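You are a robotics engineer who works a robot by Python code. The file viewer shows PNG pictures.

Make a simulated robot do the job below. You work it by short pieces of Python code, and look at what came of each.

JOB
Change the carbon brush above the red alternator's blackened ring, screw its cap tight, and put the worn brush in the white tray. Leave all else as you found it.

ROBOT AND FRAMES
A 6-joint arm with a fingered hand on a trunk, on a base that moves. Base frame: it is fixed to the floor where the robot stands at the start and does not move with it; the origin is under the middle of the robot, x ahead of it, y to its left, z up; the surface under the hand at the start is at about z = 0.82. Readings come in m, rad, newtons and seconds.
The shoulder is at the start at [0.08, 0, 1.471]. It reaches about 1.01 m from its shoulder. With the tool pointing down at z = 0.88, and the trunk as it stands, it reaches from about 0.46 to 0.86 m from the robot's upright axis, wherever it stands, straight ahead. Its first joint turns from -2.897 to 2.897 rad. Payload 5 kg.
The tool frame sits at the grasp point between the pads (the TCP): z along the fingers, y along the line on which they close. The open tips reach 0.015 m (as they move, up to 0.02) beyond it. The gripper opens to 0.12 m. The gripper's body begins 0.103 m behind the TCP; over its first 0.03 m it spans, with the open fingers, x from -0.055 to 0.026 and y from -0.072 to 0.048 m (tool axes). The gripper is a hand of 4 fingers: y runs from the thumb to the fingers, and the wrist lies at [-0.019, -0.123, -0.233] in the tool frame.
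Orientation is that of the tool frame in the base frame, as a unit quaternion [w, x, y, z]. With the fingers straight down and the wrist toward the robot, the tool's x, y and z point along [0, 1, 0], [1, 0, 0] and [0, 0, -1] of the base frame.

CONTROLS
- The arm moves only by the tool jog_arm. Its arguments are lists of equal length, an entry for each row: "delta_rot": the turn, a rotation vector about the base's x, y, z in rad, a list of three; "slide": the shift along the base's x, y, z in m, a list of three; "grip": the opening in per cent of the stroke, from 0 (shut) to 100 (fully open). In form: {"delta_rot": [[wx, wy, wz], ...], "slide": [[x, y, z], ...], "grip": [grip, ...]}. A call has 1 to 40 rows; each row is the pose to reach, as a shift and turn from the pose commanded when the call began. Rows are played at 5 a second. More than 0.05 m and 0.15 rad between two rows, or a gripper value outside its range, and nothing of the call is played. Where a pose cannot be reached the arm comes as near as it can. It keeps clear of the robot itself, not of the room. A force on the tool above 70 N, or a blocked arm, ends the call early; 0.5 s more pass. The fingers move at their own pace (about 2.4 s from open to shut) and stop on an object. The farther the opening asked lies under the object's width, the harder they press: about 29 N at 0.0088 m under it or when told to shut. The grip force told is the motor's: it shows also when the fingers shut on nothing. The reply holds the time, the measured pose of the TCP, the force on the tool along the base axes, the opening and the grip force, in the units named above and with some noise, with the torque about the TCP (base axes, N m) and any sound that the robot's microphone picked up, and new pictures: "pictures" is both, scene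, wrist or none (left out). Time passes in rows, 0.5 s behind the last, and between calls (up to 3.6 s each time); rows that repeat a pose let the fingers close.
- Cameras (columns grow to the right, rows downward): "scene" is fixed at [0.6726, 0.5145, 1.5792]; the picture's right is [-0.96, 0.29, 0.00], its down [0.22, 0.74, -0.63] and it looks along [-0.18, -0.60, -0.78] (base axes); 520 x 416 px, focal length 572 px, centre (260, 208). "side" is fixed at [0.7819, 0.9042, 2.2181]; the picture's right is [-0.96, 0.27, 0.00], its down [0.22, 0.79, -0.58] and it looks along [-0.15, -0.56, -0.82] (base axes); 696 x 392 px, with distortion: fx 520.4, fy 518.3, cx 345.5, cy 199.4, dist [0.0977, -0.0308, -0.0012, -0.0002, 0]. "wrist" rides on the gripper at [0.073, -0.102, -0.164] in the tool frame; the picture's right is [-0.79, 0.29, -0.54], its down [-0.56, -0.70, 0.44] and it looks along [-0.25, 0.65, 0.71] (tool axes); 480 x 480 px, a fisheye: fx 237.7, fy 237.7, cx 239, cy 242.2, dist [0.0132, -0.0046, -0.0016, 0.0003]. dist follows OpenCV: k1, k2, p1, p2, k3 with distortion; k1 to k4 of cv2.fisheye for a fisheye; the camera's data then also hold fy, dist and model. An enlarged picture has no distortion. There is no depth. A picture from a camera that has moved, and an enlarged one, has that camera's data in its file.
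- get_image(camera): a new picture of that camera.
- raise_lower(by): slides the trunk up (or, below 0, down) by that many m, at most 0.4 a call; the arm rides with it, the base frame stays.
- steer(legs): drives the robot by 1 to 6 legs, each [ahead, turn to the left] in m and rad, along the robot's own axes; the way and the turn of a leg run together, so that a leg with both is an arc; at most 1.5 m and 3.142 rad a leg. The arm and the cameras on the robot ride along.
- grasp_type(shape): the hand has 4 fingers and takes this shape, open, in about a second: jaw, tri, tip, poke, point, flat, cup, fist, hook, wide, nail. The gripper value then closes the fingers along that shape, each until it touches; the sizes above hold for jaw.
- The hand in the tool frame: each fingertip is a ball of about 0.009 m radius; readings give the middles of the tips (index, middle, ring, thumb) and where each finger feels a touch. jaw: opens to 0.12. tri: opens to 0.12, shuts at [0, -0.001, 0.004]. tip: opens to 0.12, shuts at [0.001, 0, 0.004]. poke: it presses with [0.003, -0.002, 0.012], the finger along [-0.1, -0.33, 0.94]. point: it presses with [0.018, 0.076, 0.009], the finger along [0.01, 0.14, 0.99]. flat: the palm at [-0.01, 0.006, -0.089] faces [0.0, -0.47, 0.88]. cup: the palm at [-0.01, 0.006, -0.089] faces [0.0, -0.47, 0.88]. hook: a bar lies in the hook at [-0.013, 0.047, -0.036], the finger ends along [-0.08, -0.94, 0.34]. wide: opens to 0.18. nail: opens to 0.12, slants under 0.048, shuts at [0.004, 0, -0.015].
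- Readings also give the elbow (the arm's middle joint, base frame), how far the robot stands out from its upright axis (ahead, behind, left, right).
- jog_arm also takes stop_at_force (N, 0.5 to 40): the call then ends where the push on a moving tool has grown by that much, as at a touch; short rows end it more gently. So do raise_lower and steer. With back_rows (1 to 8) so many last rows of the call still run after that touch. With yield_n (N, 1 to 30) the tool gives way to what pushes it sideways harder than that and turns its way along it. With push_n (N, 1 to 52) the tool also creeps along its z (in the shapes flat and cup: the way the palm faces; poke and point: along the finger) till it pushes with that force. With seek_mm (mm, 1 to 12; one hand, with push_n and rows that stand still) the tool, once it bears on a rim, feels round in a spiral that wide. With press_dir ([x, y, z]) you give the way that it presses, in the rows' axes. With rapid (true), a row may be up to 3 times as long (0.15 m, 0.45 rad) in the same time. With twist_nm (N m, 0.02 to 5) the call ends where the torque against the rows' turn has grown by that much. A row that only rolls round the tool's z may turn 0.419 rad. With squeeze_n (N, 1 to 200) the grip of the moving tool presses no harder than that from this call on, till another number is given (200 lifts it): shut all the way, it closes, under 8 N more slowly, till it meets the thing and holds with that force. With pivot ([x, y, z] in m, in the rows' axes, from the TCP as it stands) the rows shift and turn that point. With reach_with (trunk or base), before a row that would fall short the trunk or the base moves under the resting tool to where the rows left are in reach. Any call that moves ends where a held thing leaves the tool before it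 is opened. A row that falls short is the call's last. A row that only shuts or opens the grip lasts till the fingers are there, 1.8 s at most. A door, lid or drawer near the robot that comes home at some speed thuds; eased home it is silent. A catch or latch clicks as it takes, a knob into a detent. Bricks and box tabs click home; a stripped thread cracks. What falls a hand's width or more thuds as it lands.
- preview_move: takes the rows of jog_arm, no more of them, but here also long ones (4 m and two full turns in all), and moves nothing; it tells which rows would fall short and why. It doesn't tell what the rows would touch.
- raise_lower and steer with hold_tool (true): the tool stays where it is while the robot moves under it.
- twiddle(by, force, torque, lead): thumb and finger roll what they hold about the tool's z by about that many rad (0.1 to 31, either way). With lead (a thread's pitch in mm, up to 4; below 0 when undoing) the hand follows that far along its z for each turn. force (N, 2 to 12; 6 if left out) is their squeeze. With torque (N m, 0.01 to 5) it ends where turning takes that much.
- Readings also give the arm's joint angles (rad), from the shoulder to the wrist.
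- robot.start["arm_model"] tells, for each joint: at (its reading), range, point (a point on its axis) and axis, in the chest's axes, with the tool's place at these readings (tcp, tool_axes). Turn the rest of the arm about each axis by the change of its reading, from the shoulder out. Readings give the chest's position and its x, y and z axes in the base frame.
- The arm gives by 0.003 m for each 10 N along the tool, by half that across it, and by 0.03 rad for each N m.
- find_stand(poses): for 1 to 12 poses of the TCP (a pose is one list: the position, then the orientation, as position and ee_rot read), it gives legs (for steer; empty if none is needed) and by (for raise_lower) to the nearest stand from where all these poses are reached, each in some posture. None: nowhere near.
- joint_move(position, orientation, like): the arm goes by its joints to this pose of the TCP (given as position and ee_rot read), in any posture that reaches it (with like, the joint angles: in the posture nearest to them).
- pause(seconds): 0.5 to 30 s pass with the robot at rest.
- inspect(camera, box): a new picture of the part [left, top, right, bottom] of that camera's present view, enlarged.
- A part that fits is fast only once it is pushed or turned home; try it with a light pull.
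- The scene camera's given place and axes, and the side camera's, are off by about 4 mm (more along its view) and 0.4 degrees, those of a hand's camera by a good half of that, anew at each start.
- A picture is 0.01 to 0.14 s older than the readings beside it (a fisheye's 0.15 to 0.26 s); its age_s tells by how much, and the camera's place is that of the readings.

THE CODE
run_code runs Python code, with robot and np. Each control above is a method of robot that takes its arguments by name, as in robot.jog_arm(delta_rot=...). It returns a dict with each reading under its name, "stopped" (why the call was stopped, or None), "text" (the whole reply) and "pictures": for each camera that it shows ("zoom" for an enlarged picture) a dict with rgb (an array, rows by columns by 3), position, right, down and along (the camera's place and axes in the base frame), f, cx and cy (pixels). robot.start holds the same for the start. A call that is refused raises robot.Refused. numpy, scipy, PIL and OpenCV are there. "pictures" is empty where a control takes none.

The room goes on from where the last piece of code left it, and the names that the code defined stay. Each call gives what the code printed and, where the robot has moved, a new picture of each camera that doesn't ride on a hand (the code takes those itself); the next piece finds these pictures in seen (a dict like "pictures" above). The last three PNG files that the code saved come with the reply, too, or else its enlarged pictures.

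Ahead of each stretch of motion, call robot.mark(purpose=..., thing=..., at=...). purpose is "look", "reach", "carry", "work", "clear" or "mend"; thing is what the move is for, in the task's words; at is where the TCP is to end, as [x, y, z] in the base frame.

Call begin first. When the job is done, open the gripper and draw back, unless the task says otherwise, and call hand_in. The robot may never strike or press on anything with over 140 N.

Request:
begin()

```text
The code runs in /workdir/runs/start0.
time_s: 0.0
position: [0.5959, 0.0178, 1.0987]
ee_rot: [0.001, 0.707, 0.707, 0.0]
wrist_force: [-0.6, 0.0, 0.0]
ft_torque: [-0.02, 0.02, -0.01]
width: 0.1198
finger_force: 0.2
shape: jaw
fingertips: [[0.0083, 0.0681, 0.0033], [-0.0145, 0.0689, 0.0042], [-0.0367, 0.069, 0.0002], [-0.0006, -0.0687, 0.0024]]
joint angles: [0.005, 0.276, 0.0, 2.183, 0.003, -1.812, -0.003]
elbow: [0.2267, -0.0007, 1.0883]
trunk travel left (down, up): [-0.75, 0.09]
robot x, y, heading: [0.0022, -0.0011, -0.003]
stands out: [0.688, 0.296, 0.338, 0.338]
chest position: [-0.0007, 0.0008, 1.4736]
chest axes: [[1.0, 0.0, -0.0001], [0.0, 1.0, 0.0], [0.0001, 0.0, 1.0]]
at 0 s; pictures: scene, side
```

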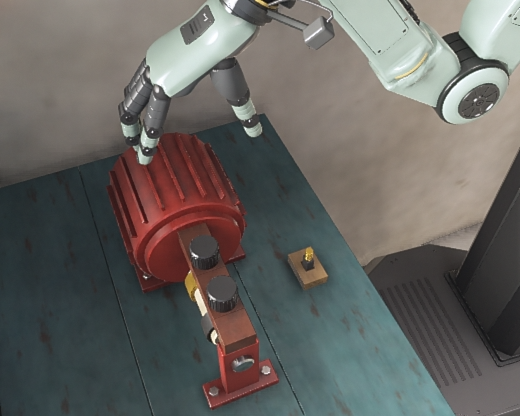

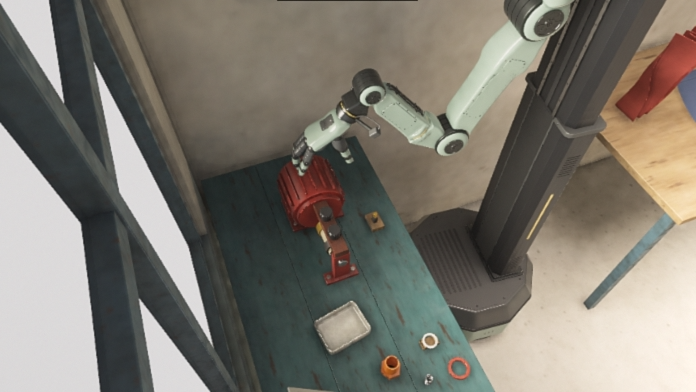

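```python
print(robot.start.keys())
for k,v in robot.start.items():
    if k not in('pictures',): print(k, v)
print({c:{k:v for k,v in p.items() if k!='rgb'} for c,p in robot.start['pictures'].items()})
from PIL import Image
r=robot.inspect(camera='scene',box=[160,215,290,345]); z1=r['pictures']['zoom']; print({k:v for k,v in z1.items() if k!='rgb'}, z1['rgb'].shape)
Image.fromarray(z1['rgb']).save('a.png')
r=robot.inspect(camera='scene',box=[270,225,350,305]); z2=r['pictures']['zoom']
Image.fromarray(z2['rgb']).save('b.png')
r=robot.get_image(camera='wrist'); w=r['pictures']['wrist']; print({k:v for k,v in w.items() if k!='rgb'})
Image.fromarray(w['rgb']).resize((960,960),Image.LANCZOS).save('c.png')
```

```text
dict_keys(['stopped', 'text', 'time_s', 'position', 'ee_rot', 'wrist_force', 'ft_torque', 'width', 'finger_force', 'shape', 'fingertips', 'joint angles', 'elbow', 'trunk travel left (down, up)', 'robot x, y, heading', 'stands out', 'chest position', 'chest axes', 'pictures', 'arm_model'])
stopped None
text time_s: 0.0
position: [0.5959, 0.0178, 1.0987]
ee_rot: [0.001, 0.707, 0.707, 0.0]
wrist_force: [-0.6, 0.0, 0.0]
ft_torque: [-0.02, 0.02, -0.01]
width: 0.1198
finger_force: 0.2
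shape: jaw
fingertips: [[0.0083, 0.0681, 0.0033], [-0.0145, 0.0689, 0.0042], [-0.0367, 0.069, 0.0002], [-0.0006, -0.0687, 0.0024]]
joint angles: [0.005, 0.276, 0.0, 2.183, 0.003, -1.812, -0.003]
elbow: [0.2267, -0.0007, 1.0883]
trunk travel left (down, up): [-0.75, 0.09]
robot x, y, heading: [0.0022, -0.0011, -0.003]
stands out: [0.688, 0.296, 0.338, 0.338]
chest position: [-0.0007, 0.0008, 1.4736]
chest axes: [[1.0, 0.0, -0.0001], [0.0, 1.0, 0.0], [0.0001, 0.0, 1.0]]
time_s 0.0
position [0.5959, 0.0178, 1.0987]
ee_rot [0.001, 0.707, 0.707, 0.0]
wrist_force [-0.6, 0.0, 0.0]
ft_torque [-0.02, 0.02, -0.01]
width 0.1198
finger_force 0.2
shape jaw
fingertips [[0.0083, 0.0681, 0.0033], [-0.0145, 0.0689, 0.0042], [-0.0367, 0.069, 0.0002], [-0.0006, -0.0687, 0.0024]]
joint angles [0.005, 0.276, 0.0, 2.183, 0.003, -1.812, -0.003]
elbow [0.2267, -0.0007, 1.0883]
trunk travel left (down, up) [-0.75, 0.09]
robot x, y, heading [0.0022, -0.0011, -0.003]
stands out [0.688, 0.296, 0.338, 0.338]
chest position [-0.0007, 0.0008, 1.4736]
chest axes [[1.0, 0.0, -0.0001], [0.0, 1.0, 0.0], [0.0001, 0.0, 1.0]]
arm_model {'at': [0.00524, 0.27541, 0.0, 2.18271, 0.00314, -1.81235, -0.00332], 'range': [[-2.86234, 2.86234], [-1.15192, 2.16421], [0.0, 0.0], [0.03491, 2.56563], [-2.86234, 2.86234], [-2.00713, 2.00713], [-3.00197, 3.00197]], 'point': [[0.0799, 0.0, 0.1021], [0.0799, 0.0, -0.0029], [0.1131, -0.0002, -0.1205], [0.2279, -0.0008, -0.3841], [0.3266, -0.0013, -0.3242], [0.4725, -0.0021, -0.145], [0.5146, -0.0021, -0.2009]], 'axis': [[0.0001, 0.0, -1.0], [-0.0052, -1.0, 0.0], [0.0, 0.0, 0.0], [-0.0052, -1.0, 0.0], [0.6313, -0.0033, 0.7755], [-0.0028, -1.0, -0.002], [0.602, -0.0001, -0.7985]], 'slides': [False, False, False, False, False, False, False], 'tcp': [0.5955, 0.0174, -0.378], 'tool_axes':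 [[0.0001, 1.0, 0.0], [1.0, -0.0001, 0.0002], [0.0002, 0.0, -1.0]]}
{'scene': {'position': array([0.6726, 0.5145, 1.5792]), 'right': array([-0.9571,  0.2896,  0.    ]), 'down': array([ 0.2249,  0.7432, -0.6301]), 'along': array([-0.1825, -0.6031, -0.7765]), 'f': 571.5, 'cx': 260.0, 'cy': 208.0, 'age_s': 0.068}, 'wrist': {'position': array([0.495 , 0.0906, 1.262 ]), 'right': array([ 0.2878, -0.7891,  0.5427]), 'down': array([-0.7001, -0.5599, -0.443 ]), 'along': array([ 0.6535, -0.2524, -0.7136]), 'f': 237.7, 'cx': 239.0, 'cy': 242.2, 'fy': 237.7, 'dist': array([ 0.0132, -0.0046, -0.0016,  0.0003]), 'model': 'fisheye', 'age_s': 0.24}, 'side': {'position': array([0.7819, 0.9042, 2.2181]), 'right': array([-0.9639,  0.2664,  0.    ]), 'down': array([ 0.2175,  0.7871, -0.5772]), 'along': array([-0.1538, -0.5563, -0.8166]), 'f': 520.4, 'cx': 345.5, 'cy': 199.4, 'fy': 518.3, 'dist': array([ 0.0977, -0.0308, -0.0012, -0.0002,  0.    ]), 'model': 'radial', 'age_s': 0.074}}
{'position': array([0.6726, 0.5145, 1.5792]), 'right': array([-0.9571,  0.2896,  0.    ]), 'down': array([ 0.2249,  0.7432, -0.6301]), 'along': array([-0.1825, -0.6031, -0.7765]), 'f': 1828.7, 'cx': 372.0, 'cy': -22.4, 'age_s': 0.068} (416, 520, 3)
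{'position': array([0.495 , 0.0906, 1.262 ]), 'right': array([ 0.2878, -0.7891,  0.5427]), 'down': array([-0.7001, -0.5599, -0.443 ]), 'along': array([ 0.6535, -0.2524, -0.7136]), 'f': 237.7, 'cx': 239.0, 'cy': 242.2, 'fy': 237.7, 'dist': array([ 0.0132, -0.0046, -0.0016,  0.0003]), 'model': 'fisheye', 'age_s': 0.24}
at 0 s; pictures: a.png, b.png, c.png
```

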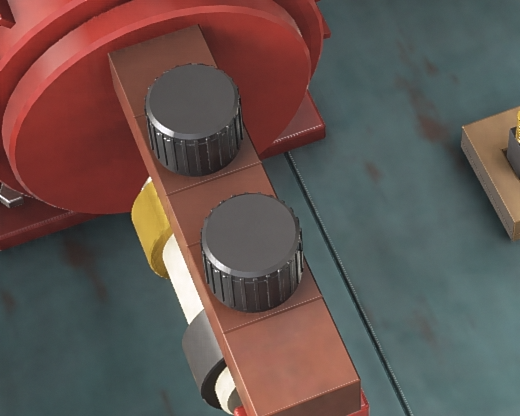

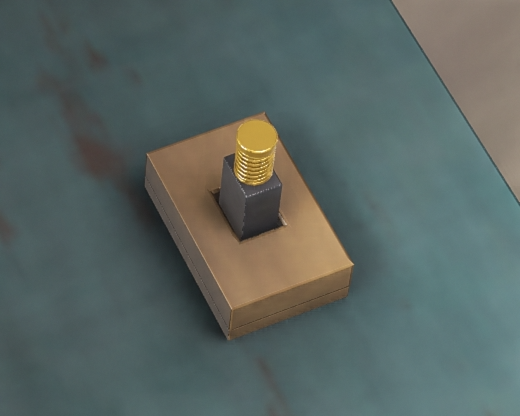

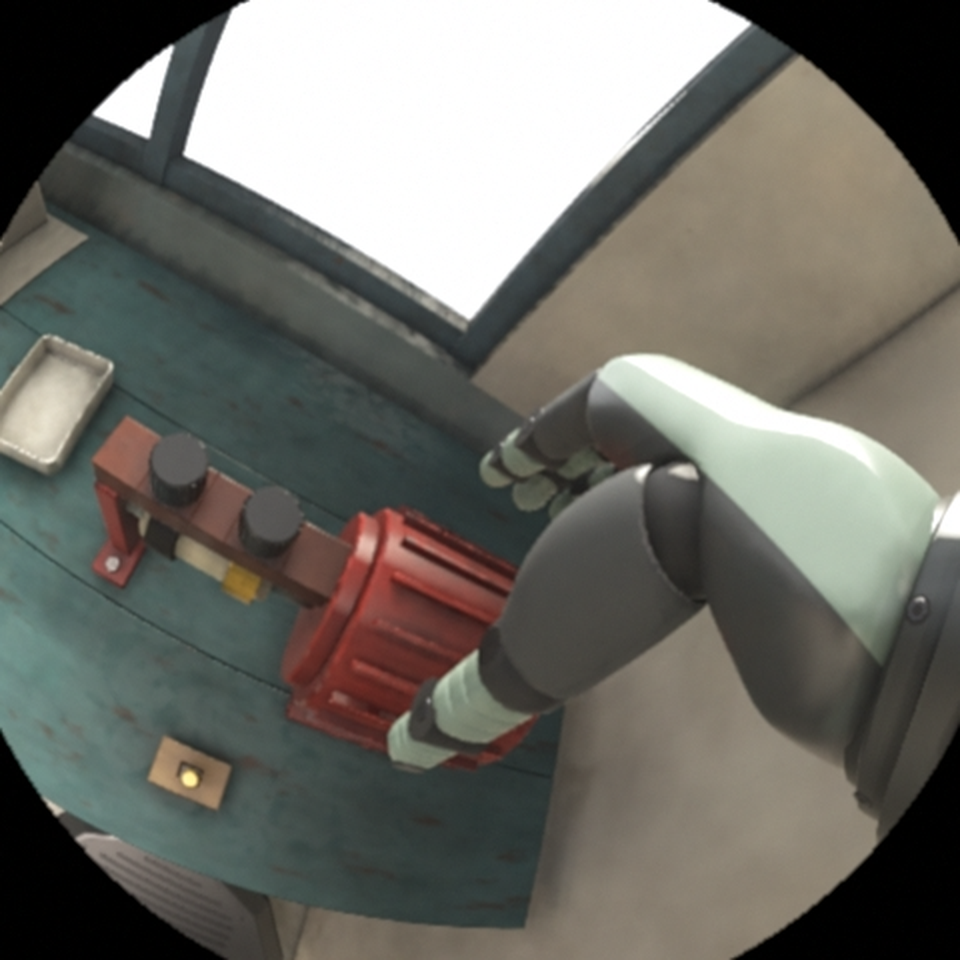

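```python
import cv2
from PIL import Image, ImageDraw
from scipy.spatial.transform import Rotation as Rot
def ray(p,u,v):
    fx=p['f']; fy=p.get('fy',fx); m=p.get('model')
    x=(u-p['cx'])/fx; y=(v-p['cy'])/fy
    K=np.array([[fx,0,p['cx']],[0,fy,p['cy']],[0,0,1.]])
    if m=='fisheye':
        td=np.hypot(x,y); k=p['dist']; t=td
        for _ in range(20): t=td/(1+k[0]*t**2+k[1]*t**4+k[2]*t**6+k[3]*t**8)
        d=np.array([np.sin(t)*x/td,np.sin(t)*y/td,np.cos(t)])
    elif m=='radial':
        q=cv2.undistortPoints(np.array([[[u,v]]],float),K,np.array(p['dist'],float))[0,0]; d=np.array([q[0],q[1],1])
    else: d=np.array([x,y,1.])
    d=d[0]*np.array(p['right'])+d[1]*np.array(p['down'])+d[2]*np.array(p['along'])
    return np.array(p['position'],float),d/np.linalg.norm(d)
def proj(p,X):
    X=np.array(X,float)-p['position']; c=np.array([X@p['right'],X@p['down'],X@p['along']])
    fx=p['f']; fy=p.get('fy',fx); m=p.get('model')
    if m=='fisheye':
        r=np.hypot(c[0],c[1]); t=np.arctan2(r,c[2]); k=p['dist']; td=t*(1+k[0]*t**2+k[1]*t**4+k[2]*t**6+k[3]*t**8)
        return np.array([p['cx']+fx*td*c[0]/r,p['cy']+fy*td*c[1]/r])
    if m=='radial':
        K=np.array([[fx,0,p['cx']],[0,fy,p['cy']],[0,0,1.]])
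        return cv2.projectPoints(c[None],np.zeros(3),np.zeros(3),K,np.array(p['dist'],float))[0][0,0]
    return np.array([p['cx']+fx*c[0]/c[2],p['cy']+fy*c[1]/c[2]])
def atz(p,u,v,z):
    o,d=ray(p,u,v); return o+d*(z-o[2])/d[2]
def tri(*obs):
    A=np.zeros((3,3));b=np.zeros(3);rs=[]
    for p,u,v in obs:
        o,d=ray(p,u,v); M=np.eye(3)-np.outer(d,d); A+=M;b+=M@o; rs.append((o,M))
    X=np.linalg.solve(A,b); return X,[round(float(np.linalg.norm(M@(X-o))),4) for o,M in rs]
def zoom(cam,box,name=None,s=2):
    z=robot.inspect(camera=cam,box=[int(b) for b in box])['pictures']['zoom']
    if name: save(z,name,s)
    return z
def save(z,name,s=2):
    im=Image.fromarray(z['rgb']); im.resize((int(im.width*s),int(im.height*s)),Image.LANCZOS).save(name)
np.set_printoptions(precision=4,suppress=True)
zs=zoom('scene',[180,255,270,345],'a.png')
zd=zoom('side',[290,190,400,290],'b.png')
zw=zoom('wrist',[40,190,180,330],'c.png')
print(zs['rgb'].shape,zd['rgb'].shape,zw['rgb'].shape)
print({k:v for k,v in zw.items() if k!='rgb'})
```

```text
(416, 520, 3) (390, 696, 3) (480, 480, 3)
{'position': array([0.495 , 0.0906, 1.262 ]), 'right': array([ 0.2878, -0.7891,  0.5427]), 'down': array([-0.7001, -0.5599, -0.443 ]), 'along': array([ 0.6535, -0.2524, -0.7136]), 'f': 521.7, 'cx': 612.3, 'cy': 181.6, 'age_s': 0.24}
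at 0 s; pictures: a.png, b.png, c.png
```

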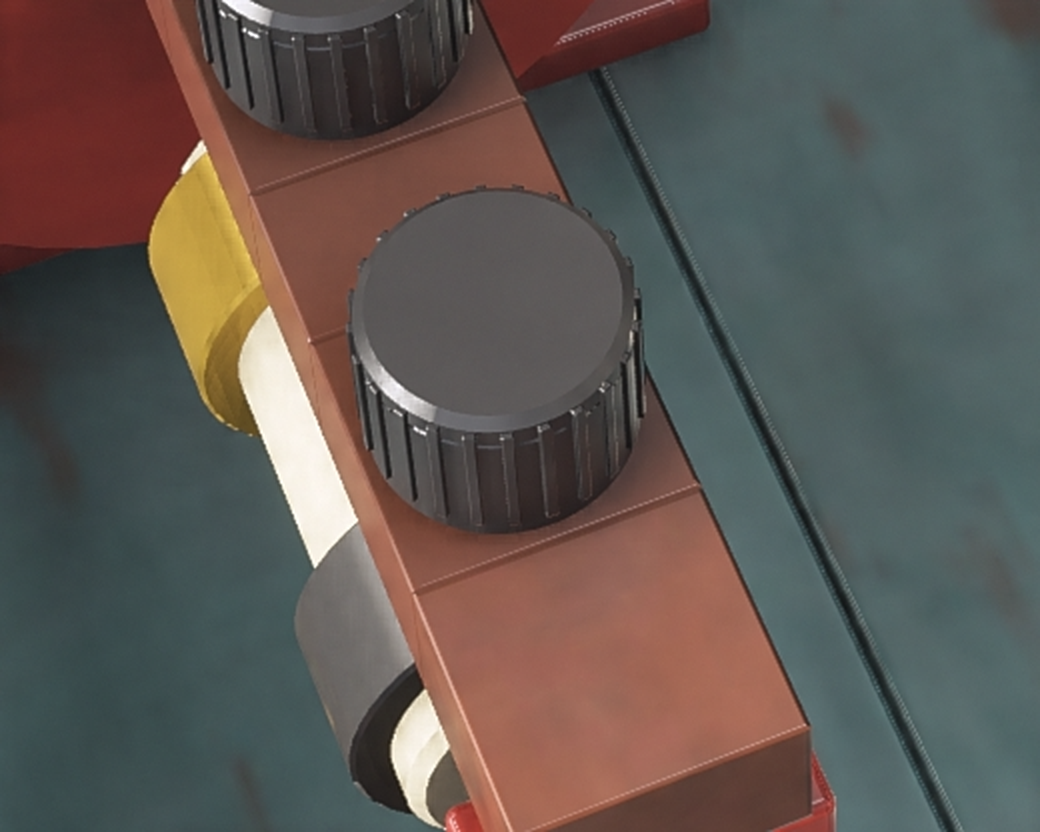

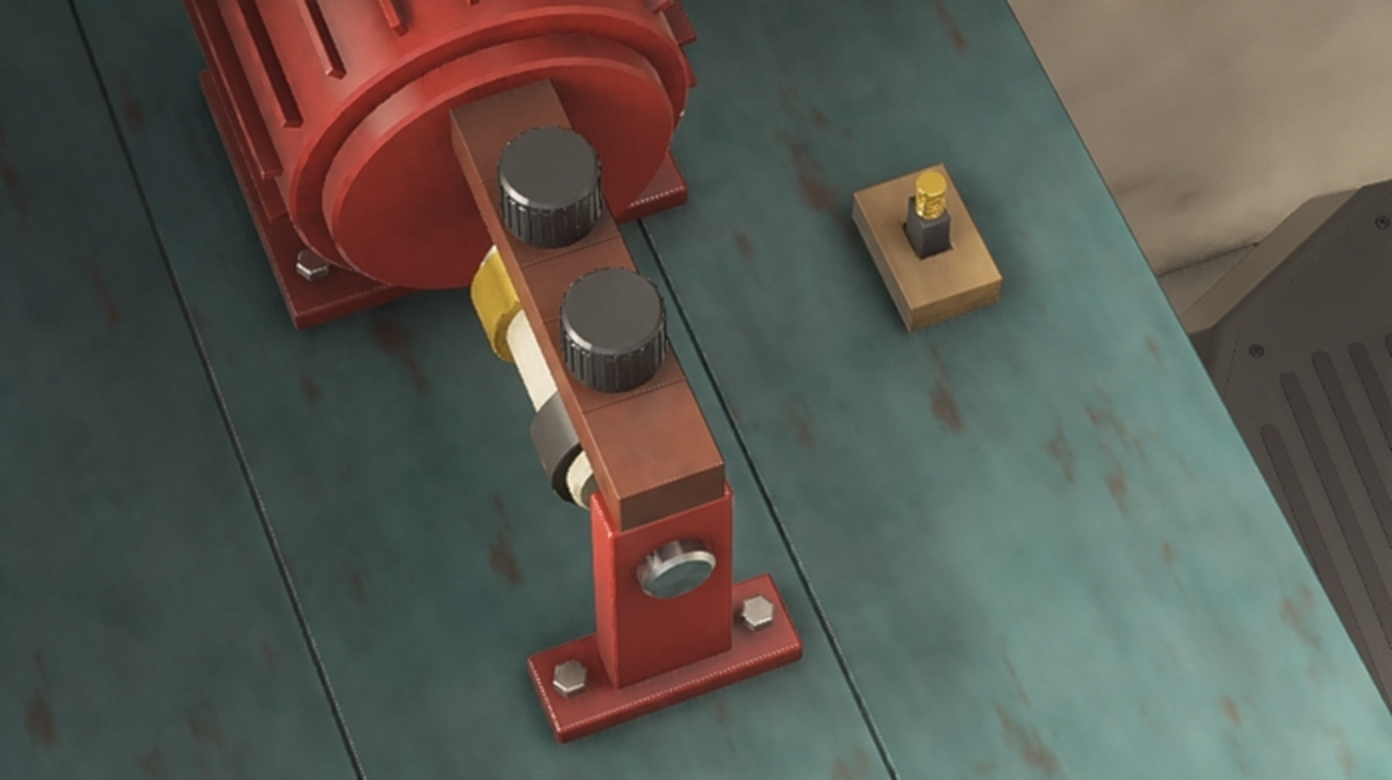

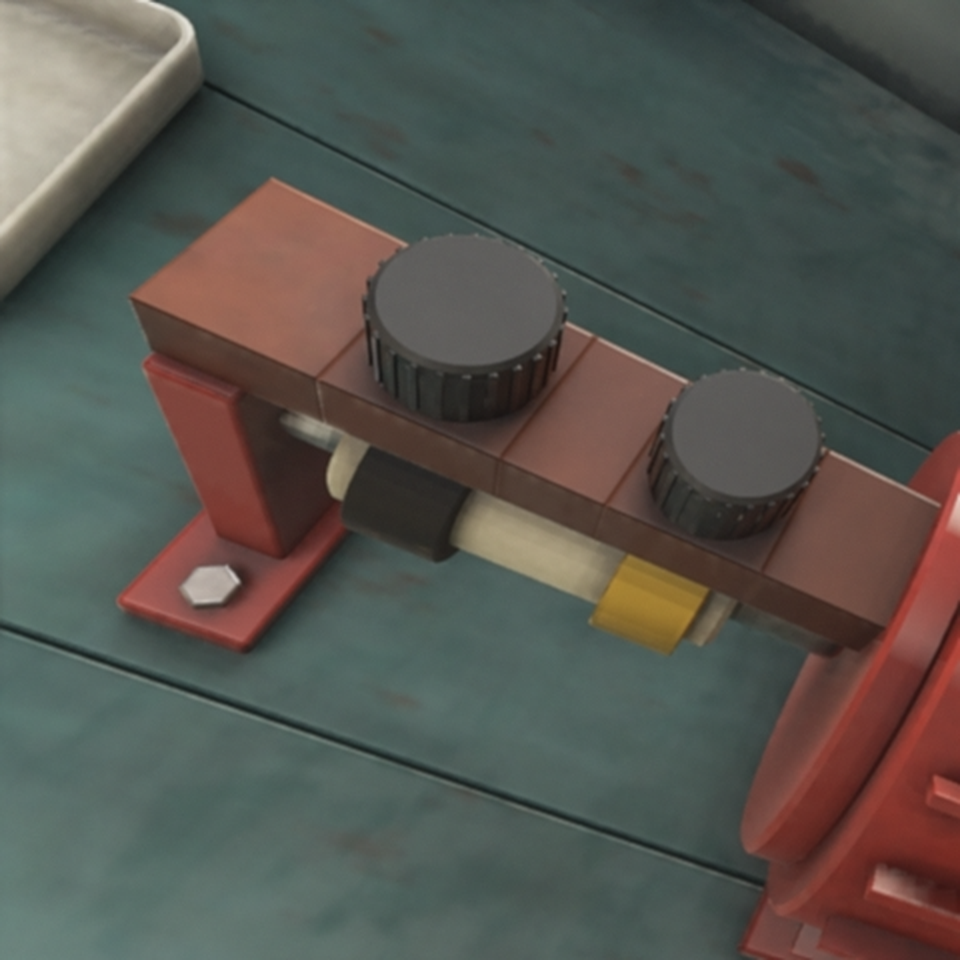

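```python
def T(name,*obs,s=2):
    X,e=tri(*[(p,(u+.5)/s-.5,(v+.5)/s-.5) for p,u,v in obs]); print(name,X,e); return X
cap=T('cap top',(zs,493,302),(zd,612,314),(zw,466,302))
T('cap top s-w',(zs,493,302),(zw,466,302))
T('cap top d-w',(zd,612,314),(zw,466,302))
cap2=T('cap2 top',(zd,549,168),(zw,742,435))
c1=T('bar end corner near',(zs,808,727),(zd,723,462),(zw,132,298))
c2=T('bar end corner far',(zd,620,501),(zw,273,179))
c3=T('seam near',(zs,697,485),(zd,683,376),(zw,319,378))
c4=T('seam2 near',(zs,523,98),(zw,604,505))
c5=T('seam3 far',(zs,311,341),(zw,594,337))
zb_s=zoom('scene',[272,232,342,302],'a.png')
zb_w=zoom('wrist',[55,345,135,425],'b.png')
zt_d=zoom('side',[300,285,410,375],'c.png')
```

```text
cap top [0.6119 0.1725 1.0081] [0.003, 0.001, 0.0032]
cap top s-w [0.6122 0.1729 1.007 ] [0.003, 0.003]
cap top d-w [0.6102 0.1728 1.0088] [0.0018, 0.0018]
cap2 top [0.6165 0.1083 1.0099] [0.0021, 0.0021]
bar end corner near [0.5865 0.2259 0.9814] [0.0034, 0.0014, 0.0031]
bar end corner far [0.6237 0.2307 0.9817] [0.0011, 0.0011]
seam near [0.5906 0.1893 0.982 ] [0.0033, 0.0018, 0.0032]
seam2 near [0.5977 0.1259 0.9785] [0.0027, 0.0027]
seam3 far [0.6339 0.155  0.9792] [0.0027, 0.0027]
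at 0 s; pictures: a.png, b.png, c.png
```

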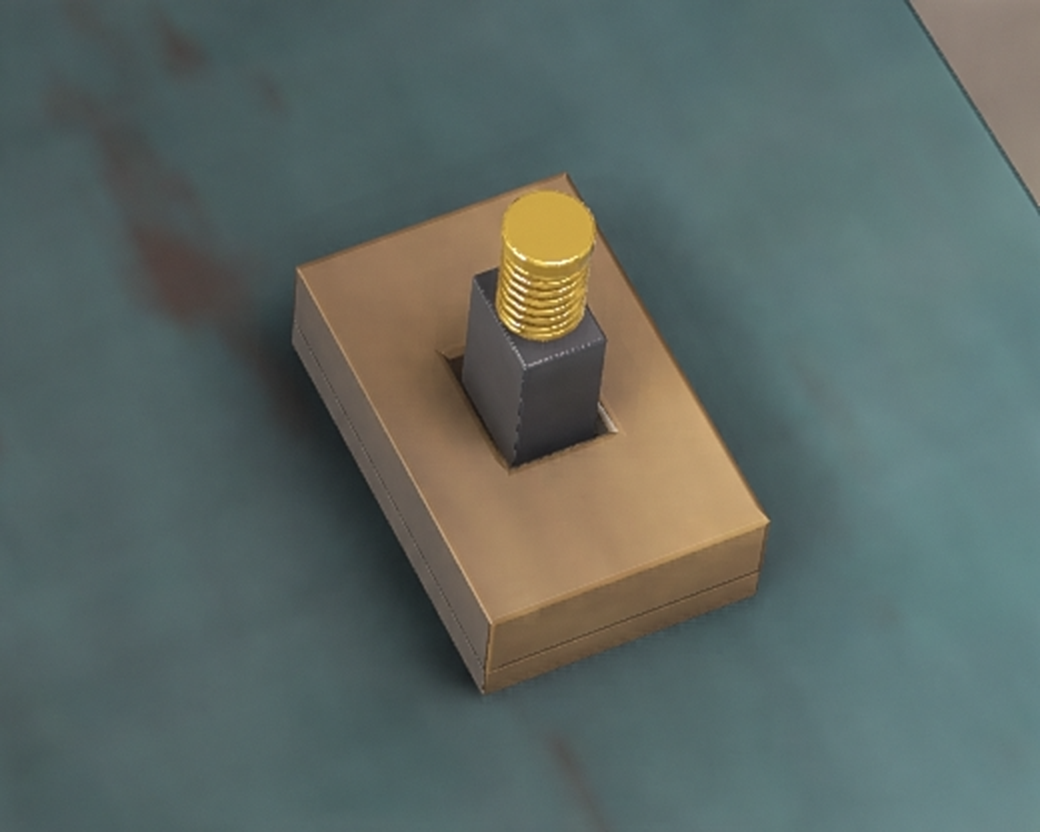

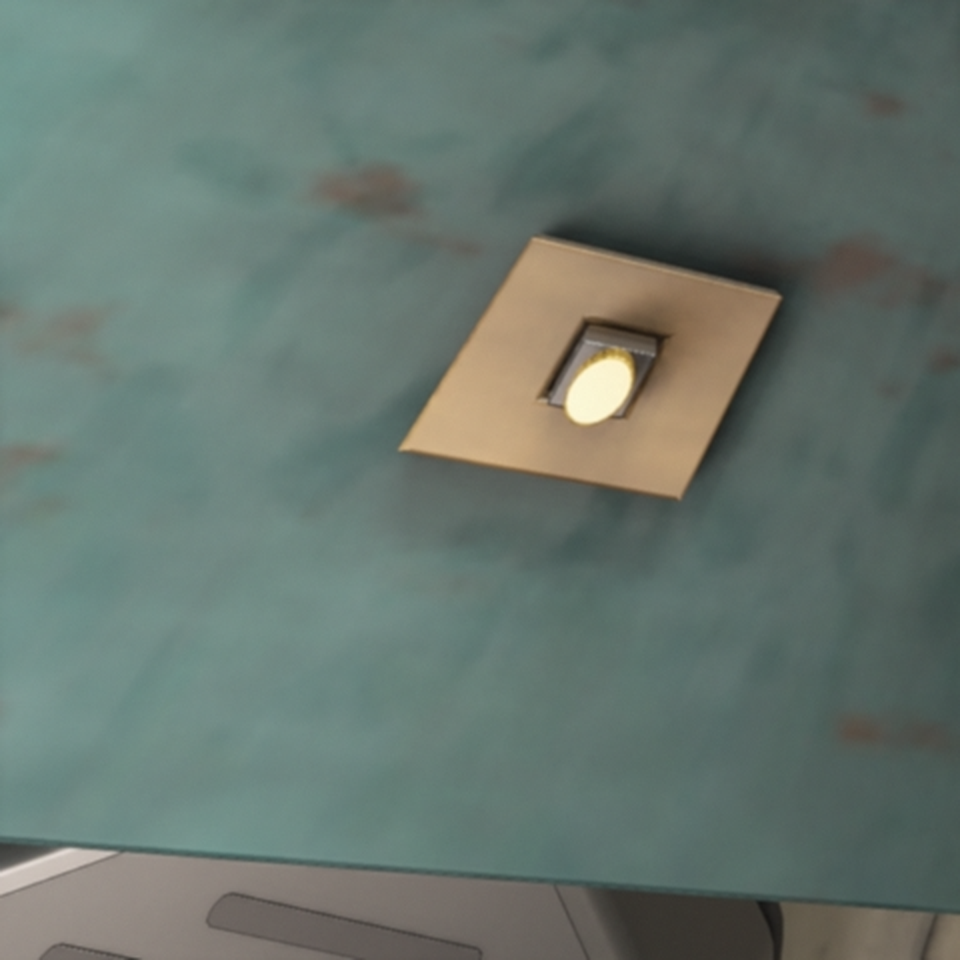

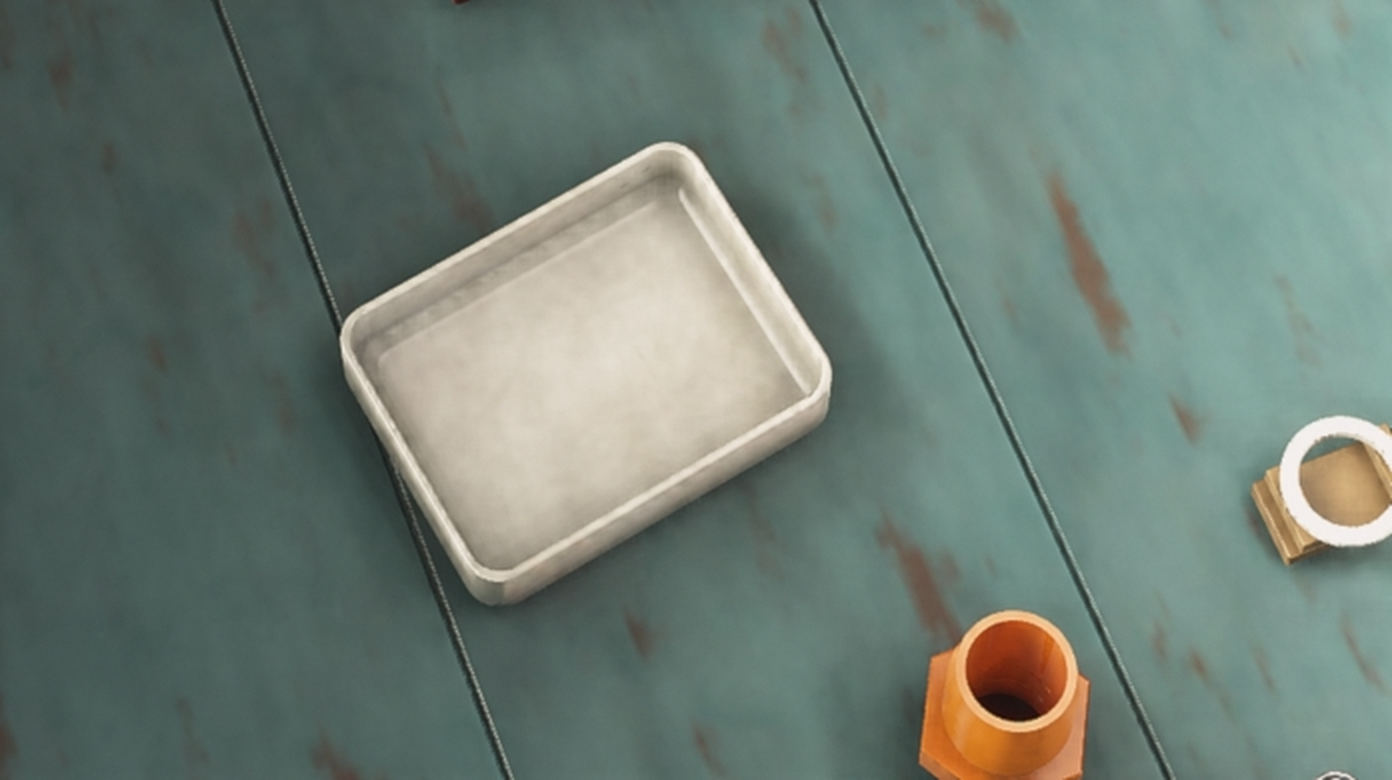

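```python
nb=T('spring top',(zb_s,548,227),(zd,931,182),(zb_w,600,391))
bA=T('block +x+y',(zb_s,493,623),(zd,911,308),(zb_w,534,237))
bB=T('block +x-y',(zb_s,298,269),(zd,854,195),(zb_w,781,296))
bC=T('block -x-y',(zb_s,566,174),(zd,943,164),(zb_w,681,499))
bD=T('block -x+y',(zb_s,768,520),(zd,1002,277),(zb_w,400,450))
k1=T('carbon +x+y',(zb_s,526,367),(zb_w,586,343))
k2=T('carbon +x-y',(zb_s,474,276),(zb_w,656,353))
k3=T('carbon -x+y',(zb_s,606,338),(zb_w,549,403))
def A(p,u,v,z,s=2): return atz(p,(u+.5)/s-.5,(v+.5)/s-.5,z)
def vert(p,top,u,v,s=2):
    # z where ray passes the vertical under top
    o,d=ray(p,(u+.5)/s-.5,(v+.5)/s-.5); t=((top[:2]-o[:2])@d[:2])/(d[:2]@d[:2]); return o+t*d
zb=0.84
for zb in [bA[2]]:
    P=[A(zb_s,*q,zb) for q in [(493,623),(298,269),(566,174),(768,520)]]
    print(P, np.linalg.norm(P[0]-P[1]),np.linalg.norm(P[1]-P[2]), np.degrees(np.arctan2(*(P[0]-P[1])[[1,0]])),np.degrees(np.arctan2(*(P[3]-P[2])[[1,0]])))
    print('bottom',vert(zb_s,P[0],484,692), 'seam',vert(zb_s,P[0],486,672))
    cen=np.mean(P,0); print(cen,'spring top',vert(zb_s,cen,548,227),'carbon top',vert(zb_s,cen,540,307))
    zc=vert(zb_s,cen,540,307)[2]
    Q=[A(zb_s,*q,zc) for q in [(526,367),(474,276),(606,338)]]
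    print(Q,np.linalg.norm(Q[0]-Q[1]),np.linalg.norm(Q[0]-Q[2]),np.degrees(np.arctan2(*(Q[0]-Q[1])[[1,0]])))
    zt=vert(zb_s,cen,548,227)[2]; print('spring d',np.linalg.norm(A(zb_s,502,227,zt)-A(zb_s,595,227,zt)))
print('cap d',np.linalg.norm(A(zs,351,310,1.006)-A(zs,637,300,1.006)),np.linalg.norm(A(zs,347,310,1.006)-A(zs,642,300,1.006)))
P=[A(zs,*q,0.981) for q in [(808,727),(697,485),(523,98),(415,591),(311,341),(251,193)]]; print(np.array(P))
print(np.degrees(np.arctan2(*(P[0]-P[2])[[1,0]])),np.degrees(np.arctan2(*(P[3]-P[5])[[1,0]])))
P=[A(zw,*q,0.981) for q in [(132,298),(319,378),(604,505),(273,179),(594,337),(500,457)]]; print(np.array(P))
print(np.degrees(np.arctan2(*(P[0]-P[2])[[1,0]])),np.degrees(np.arctan2(*(P[3]-P[4])[[1,0]])))
for q in [(675,135),(335,330),(490,588),(838,380)]: print('tray',A(zt_d,*q,0.845))
print(A(zt_d,595,385,0.823))
```

```text
spring top [0.457  0.0701 0.8799] [0.0048, 0.0023, 0.0036]
block +x+y [0.4735 0.1018 0.8424] [0.0043, 0.0019, 0.0032]
block +x-y [0.4795 0.0427 0.8405] [0.0042, 0.0019, 0.0032]
block -x-y [0.4402 0.0383 0.8409] [0.0047, 0.0021, 0.0034]
block -x+y [0.4343 0.0977 0.8429] [0.005, 0.002, 0.0036]
carbon +x+y [0.4615 0.0777 0.8574] [0.0039, 0.0039]
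carbon +x-y [0.4636 0.063  0.8581] [0.0036, 0.0036]
carbon -x+y [0.4506 0.0771 0.8587] [0.0039, 0.0039]
[array([0.478 , 0.1026, 0.8424]), array([0.4843, 0.0444, 0.8424]), array([0.4455, 0.0403, 0.8424]), array([0.4394, 0.0984, 0.8424])] 0.058551476352395326 0.03904570782877775 96.18181431224609 96.04998611701606
bottom [0.4782 0.1026 0.8256] seam [0.4782 0.1025 0.8305]
[0.4618 0.0714 0.8424] spring top [0.462  0.0713 0.8798] carbon top [0.4618 0.0714 0.8621]
[array([0.4666, 0.0795, 0.8621]), array([0.4683, 0.0645, 0.8621]), array([0.4554, 0.0783, 0.8621])] 0.015058243790554168 0.011242938868505596 96.23434394664532
spring d 0.011620590341323482
cap d 0.03585626863901918 0.036984783272684334
[[0.5899 0.2257 0.981 ]
 [0.5938 0.1892 0.981 ]
 [0.6002 0.1257 0.981 ]
 [0.6319 0.1934 0.981 ]
 [0.6362 0.1542 0.981 ]
 [0.6386 0.1298 0.981 ]]
95.89122123017816 96.01974269926669
[[0.5837 0.2272 0.981 ]
 [0.588  0.1909 0.981 ]
 [0.5943 0.1269 0.981 ]
 [0.623  0.2315 0.981 ]
 [0.6306 0.1558 0.981 ]
 [0.5922 0.1517 0.981 ]]
95.989545389609 95.7650499232538
tray [0.5978 0.313  0.845 ]
tray [0.7196 0.3482 0.845 ]
tray [0.6932 0.4414 0.845 ]
tray [0.5711 0.4064 0.845 ]
[0.6429 0.3793 0.823 ]
at 0 s; pictures: none, as the robot has not moved
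```

```python
def Rq(q): return Rot.from_quat([q[1],q[2],q[3],q[0]])
def qR(R): q=R.as_quat(); return [q[3],q[0],q[1],q[2]]
R0=Rot.from_matrix(np.array([[0,1,0],[1,0,0],[0,0,-1.]]).T)
def Ryaw(d): return Rot.from_euler('z',d,degrees=True)*R0
p0=np.array(robot.start['position'])
for nm,P,yaws in [('cap',[0.612,0.173,0.995],[-150,-120,-90,-60,-30,6,30,60,90,120,150,175]),('spare',[0.459,0.071,0.875],[6,96,-84]),('tray',[0.645,0.378,0.855],[6,30]),('capdown',[0.52,0.2,0.84],[6])]:
    for y in yaws:
        r=robot.preview_move(delta_rot=[[0,0,np.radians(y)]],slide=[list(np.array(P)-p0)],grip=[50])
        print(nm,y,r['text'][:300].replace('\n',' | '))
zh=zoom('scene',[105,85,275,185],'a.png')
zh2=zoom('side',[280,110,370,190],'b.png')
zh3=zoom('wrist',[180,200,380,400],'c.png')
```

```text
cap -150 would fall short: row 1 (row 1: joint 5 at its end (1 is at the shoulder); short by 0.11 m and 1.553 rad; no clear posture reaches the last pose from here; with reach_with the robot looks for a place from which the rows are in reach) | fingertips at the last pose, as now bent (base frame): [[0.557, 0.
cap -120 would fall short: row 1 (row 1: joint 5 at its end (1 is at the shoulder); short by 0.088 m and 0.995 rad; no clear posture reaches the last pose from here; with reach_with the robot looks for a place from which the rows are in reach) | fingertips at the last pose, as now bent (base frame): [[0.585, 0
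cap -90 would fall short: row 1 (row 1: joint 5 at its end (1 is at the shoulder); short by 0.05 m and 0.419 rad; no clear posture reaches the last pose from here; it does with the tool turned by [0.367, -0.367, 0.0] rad about the base axes; with reach_with the robot looks for a place from which the rows ar
cap -60 every row is in reach | fingertips at the last pose, as now bent (base frame): [[0.653, 0.118, 0.99], [0.634, 0.106, 0.989], [0.615, 0.095, 0.994], [0.577, 0.232, 0.992]]
cap -30 every row is in reach | fingertips at the last pose, as now bent (base frame): [[0.675, 0.145, 0.99], [0.664, 0.126, 0.989], [0.653, 0.107, 0.994], [0.552, 0.207, 0.992]]
cap 6 every row is in reach | fingertips at the last pose, as now bent (base frame): [[0.678, 0.188, 0.99], [0.682, 0.166, 0.989], [0.684, 0.144, 0.994], [0.543, 0.165, 0.992]]
cap 30 every row is in reach | fingertips at the last pose, as now bent (base frame): [[0.667, 0.213, 0.99], [0.678, 0.195, 0.989], [0.689, 0.176, 0.994], [0.552, 0.138, 0.992]]
cap 60 every row is in reach | fingertips at the last pose, as now bent (base frame): [[0.639, 0.235, 0.99], [0.658, 0.225, 0.989], [0.677, 0.214, 0.994], [0.577, 0.113, 0.992]]
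cap 90 every row is in reach | fingertips at the last pose, as now bent (base frame): [[0.604, 0.241, 0.99], [0.626, 0.242, 0.989], [0.648, 0.242, 0.994], [0.612, 0.104, 0.992]]
cap 120 would fall short: row 1 (row 1: joint 5 at its end (1 is at the shoulder); short by 0.007 m and 0.105 rad; the last pose is in reach with the trunk moved by 0.05 m; with reach_with the robot looks for a place from which the rows are in reach) | fingertips at the last pose, as now bent (base frame): [[
cap 150 would fall short: row 1 (row 1: joint 5 at its end (1 is at the shoulder); short by 0.067 m and 0.96 rad; no clear posture reaches the last pose from here; it does with the tool turned by [0.14, -0.506, 0.0] rad about the base axes; with reach_with the robot looks for a place from which the rows are
cap 175 would fall short: row 1 (row 1: joint 5 at its end (1 is at the shoulder); short by 0.091 m and 1.501 rad; no clear posture reaches the last pose from here; with reach_with the robot looks for a place from which the rows are in reach) | fingertips at the last pose, as now bent (base frame): [[0.543, 0
spare 6 every row is in reach | fingertips at the last pose, as now bent (base frame): [[0.525, 0.086, 0.87], [0.529, 0.064, 0.869], [0.531, 0.042, 0.874], [0.39, 0.063, 0.872]]
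spare 96 every row is in reach | fingertips at the last pose, as now bent (base frame): [[0.444, 0.137, 0.87], [0.465, 0.141, 0.869], [0.487, 0.143, 0.874], [0.466, 0.002, 0.872]]
spare -84 every row is in reach | fingertips at the last pose, as now bent (base frame): [[0.474, 0.004, 0.87], [0.452, 0.0, 0.869], [0.43, -0.002, 0.874], [0.451, 0.139, 0.872]]
tray 6 every row is in reach | fingertips at the last pose, as now bent (base frame): [[0.711, 0.393, 0.85], [0.715, 0.371, 0.849], [0.717, 0.349, 0.854], [0.576, 0.37, 0.852]]
tray 30 every row is in reach | fingertips at the last pose, as now bent (base frame): [[0.7, 0.418, 0.85], [0.711, 0.4, 0.849], [0.722, 0.381, 0.854], [0.585, 0.343, 0.852]]
capdown 6 every row is in reach | fingertips at the last pose, as now bent (base frame): [[0.586, 0.215, 0.835], [0.59, 0.193, 0.834], [0.592, 0.171, 0.839], [0.451, 0.192, 0.837]]
at 0 s; pictures: scene, side, a.png, b.png, c.png
```

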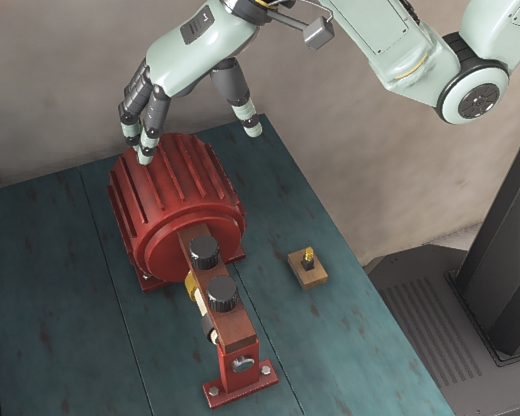

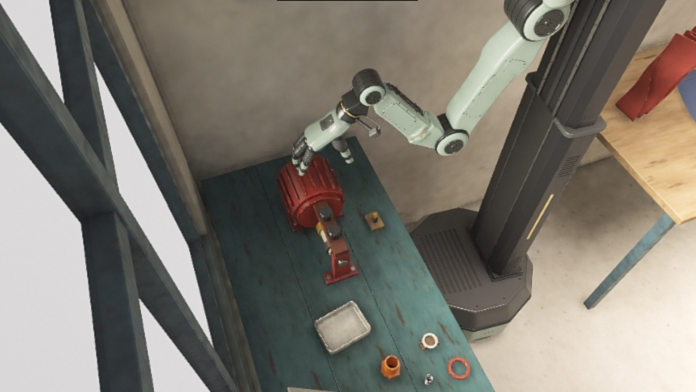

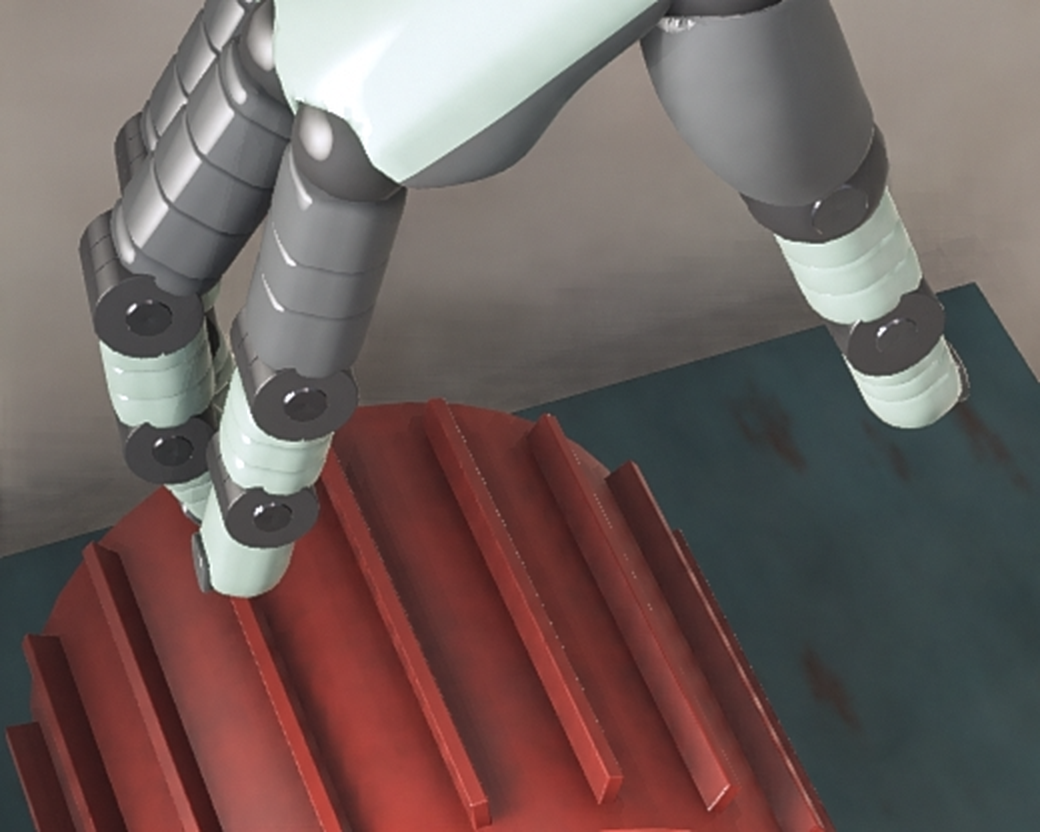

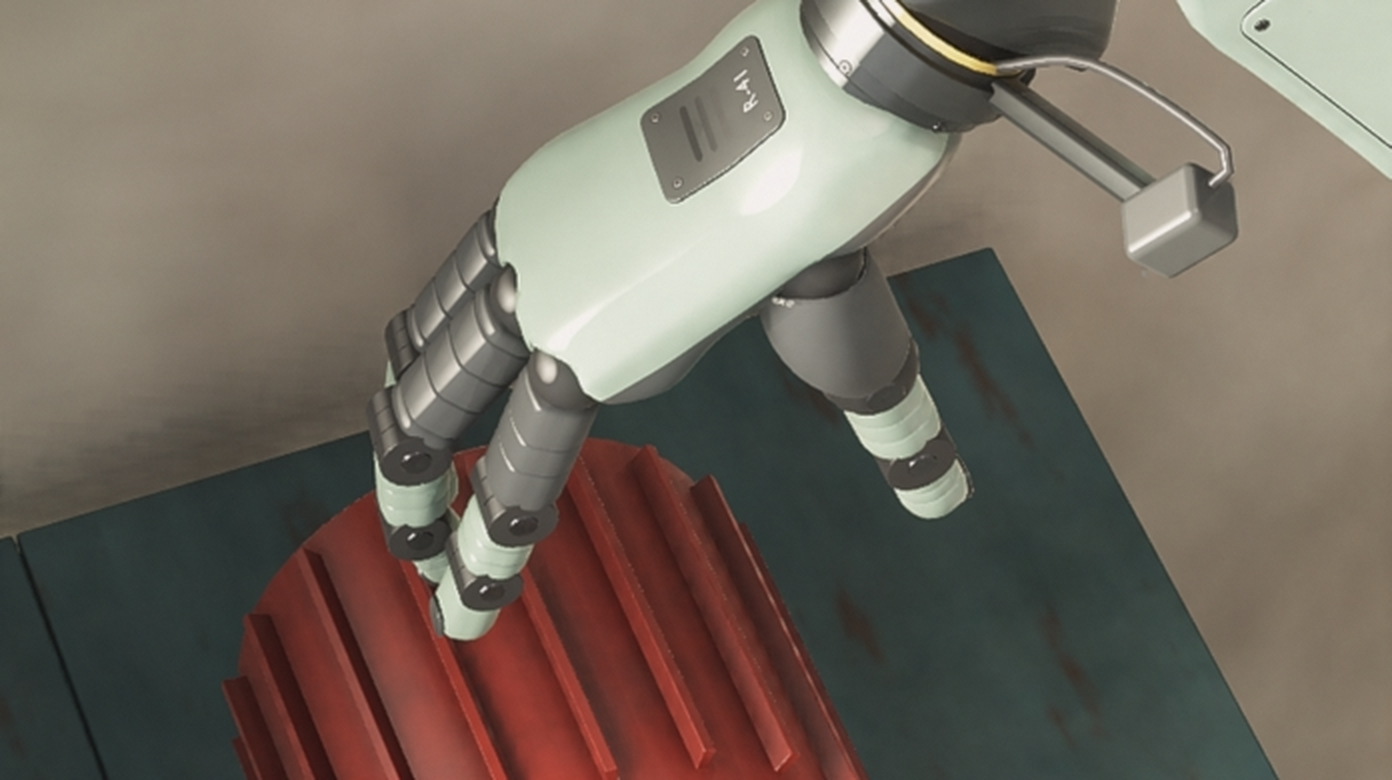

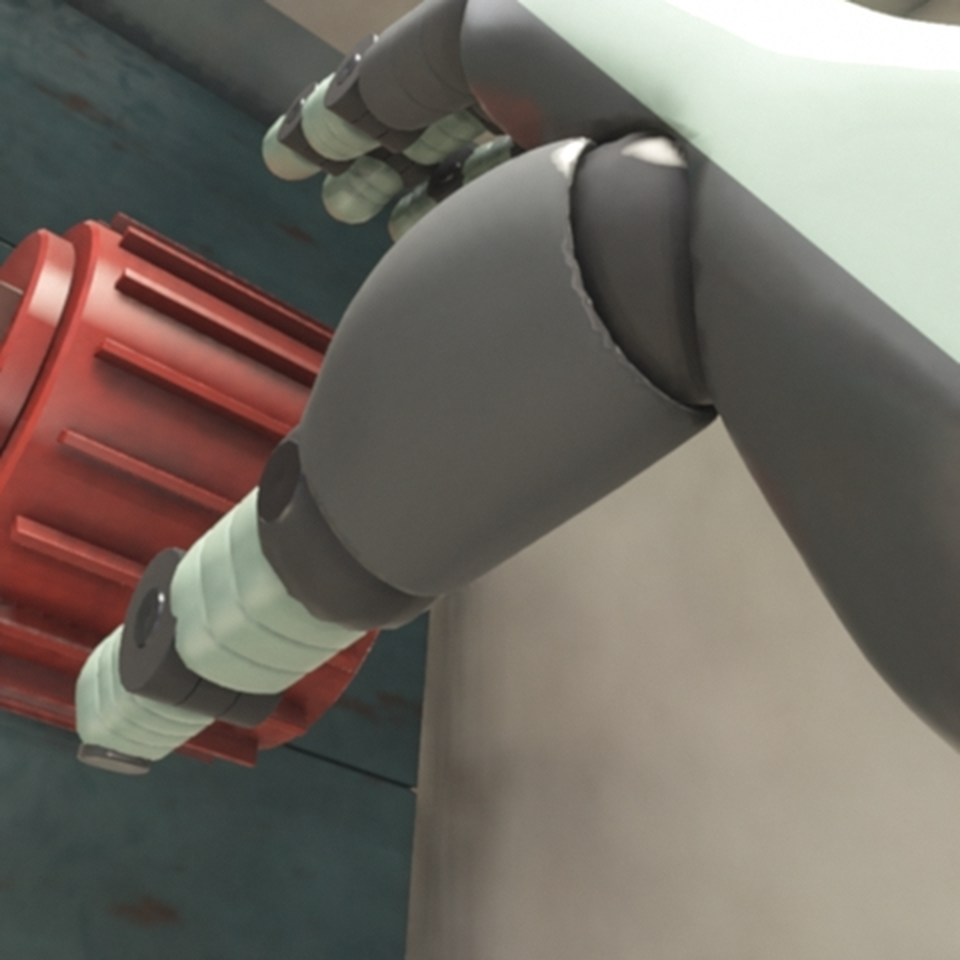

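```python
def tips(r): 
    return np.array(r['position'])+Rq(r['ee_rot']).apply(np.array(r['fingertips']))
def circ(d,p,X,rad,s,col):
    X=np.array(X); v=X-p['position']; v/=np.linalg.norm(v); a=np.cross(v,[0,0,1.]); a/=np.linalg.norm(a); b=np.cross(v,a)
    pts=[tuple((proj(p,X+rad*(np.cos(t)*a+np.sin(t)*b))+.5)*s-.5) for t in np.linspace(0,2*np.pi,40)]
    d.line(pts,fill=col,width=1)
def hcirc(d,p,X,rad,s,col):
    pts=[tuple((proj(p,np.array(X)+rad*np.array([np.cos(t),np.sin(t),0]))+.5)*s-.5) for t in np.linspace(0,2*np.pi,60)]
    d.line(pts,fill=col,width=1)
def over(p,name,balls=(),rings=(),s=2,lines=()):
    im=Image.fromarray(p['rgb']); im=im.resize((int(im.width*s),int(im.height*s)),Image.LANCZOS); d=ImageDraw.Draw(im)
    for X in balls: circ(d,p,X,0.009,s,(255,0,255))
    for X,rad in rings: hcirc(d,p,X,rad,s,(0,255,255))
    for L in lines: d.line([tuple((proj(p,X)+.5)*s-.5) for X in L],fill=(0,255,0),width=1)
    im.save(name)
tp=tips(robot.start); print(tp)
over(zh,'a.png',tp);over(zh2,'b.png',tp);over(zh3,'c.png',tp)
```

```text
[[ 0.664   0.0261  1.0955]
 [ 0.6648  0.0033  1.0946]
 [ 0.6649 -0.0189  1.0986]
 [ 0.5272  0.0172  1.0962]]
at 0 s; pictures: a.png, b.png, c.png
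```

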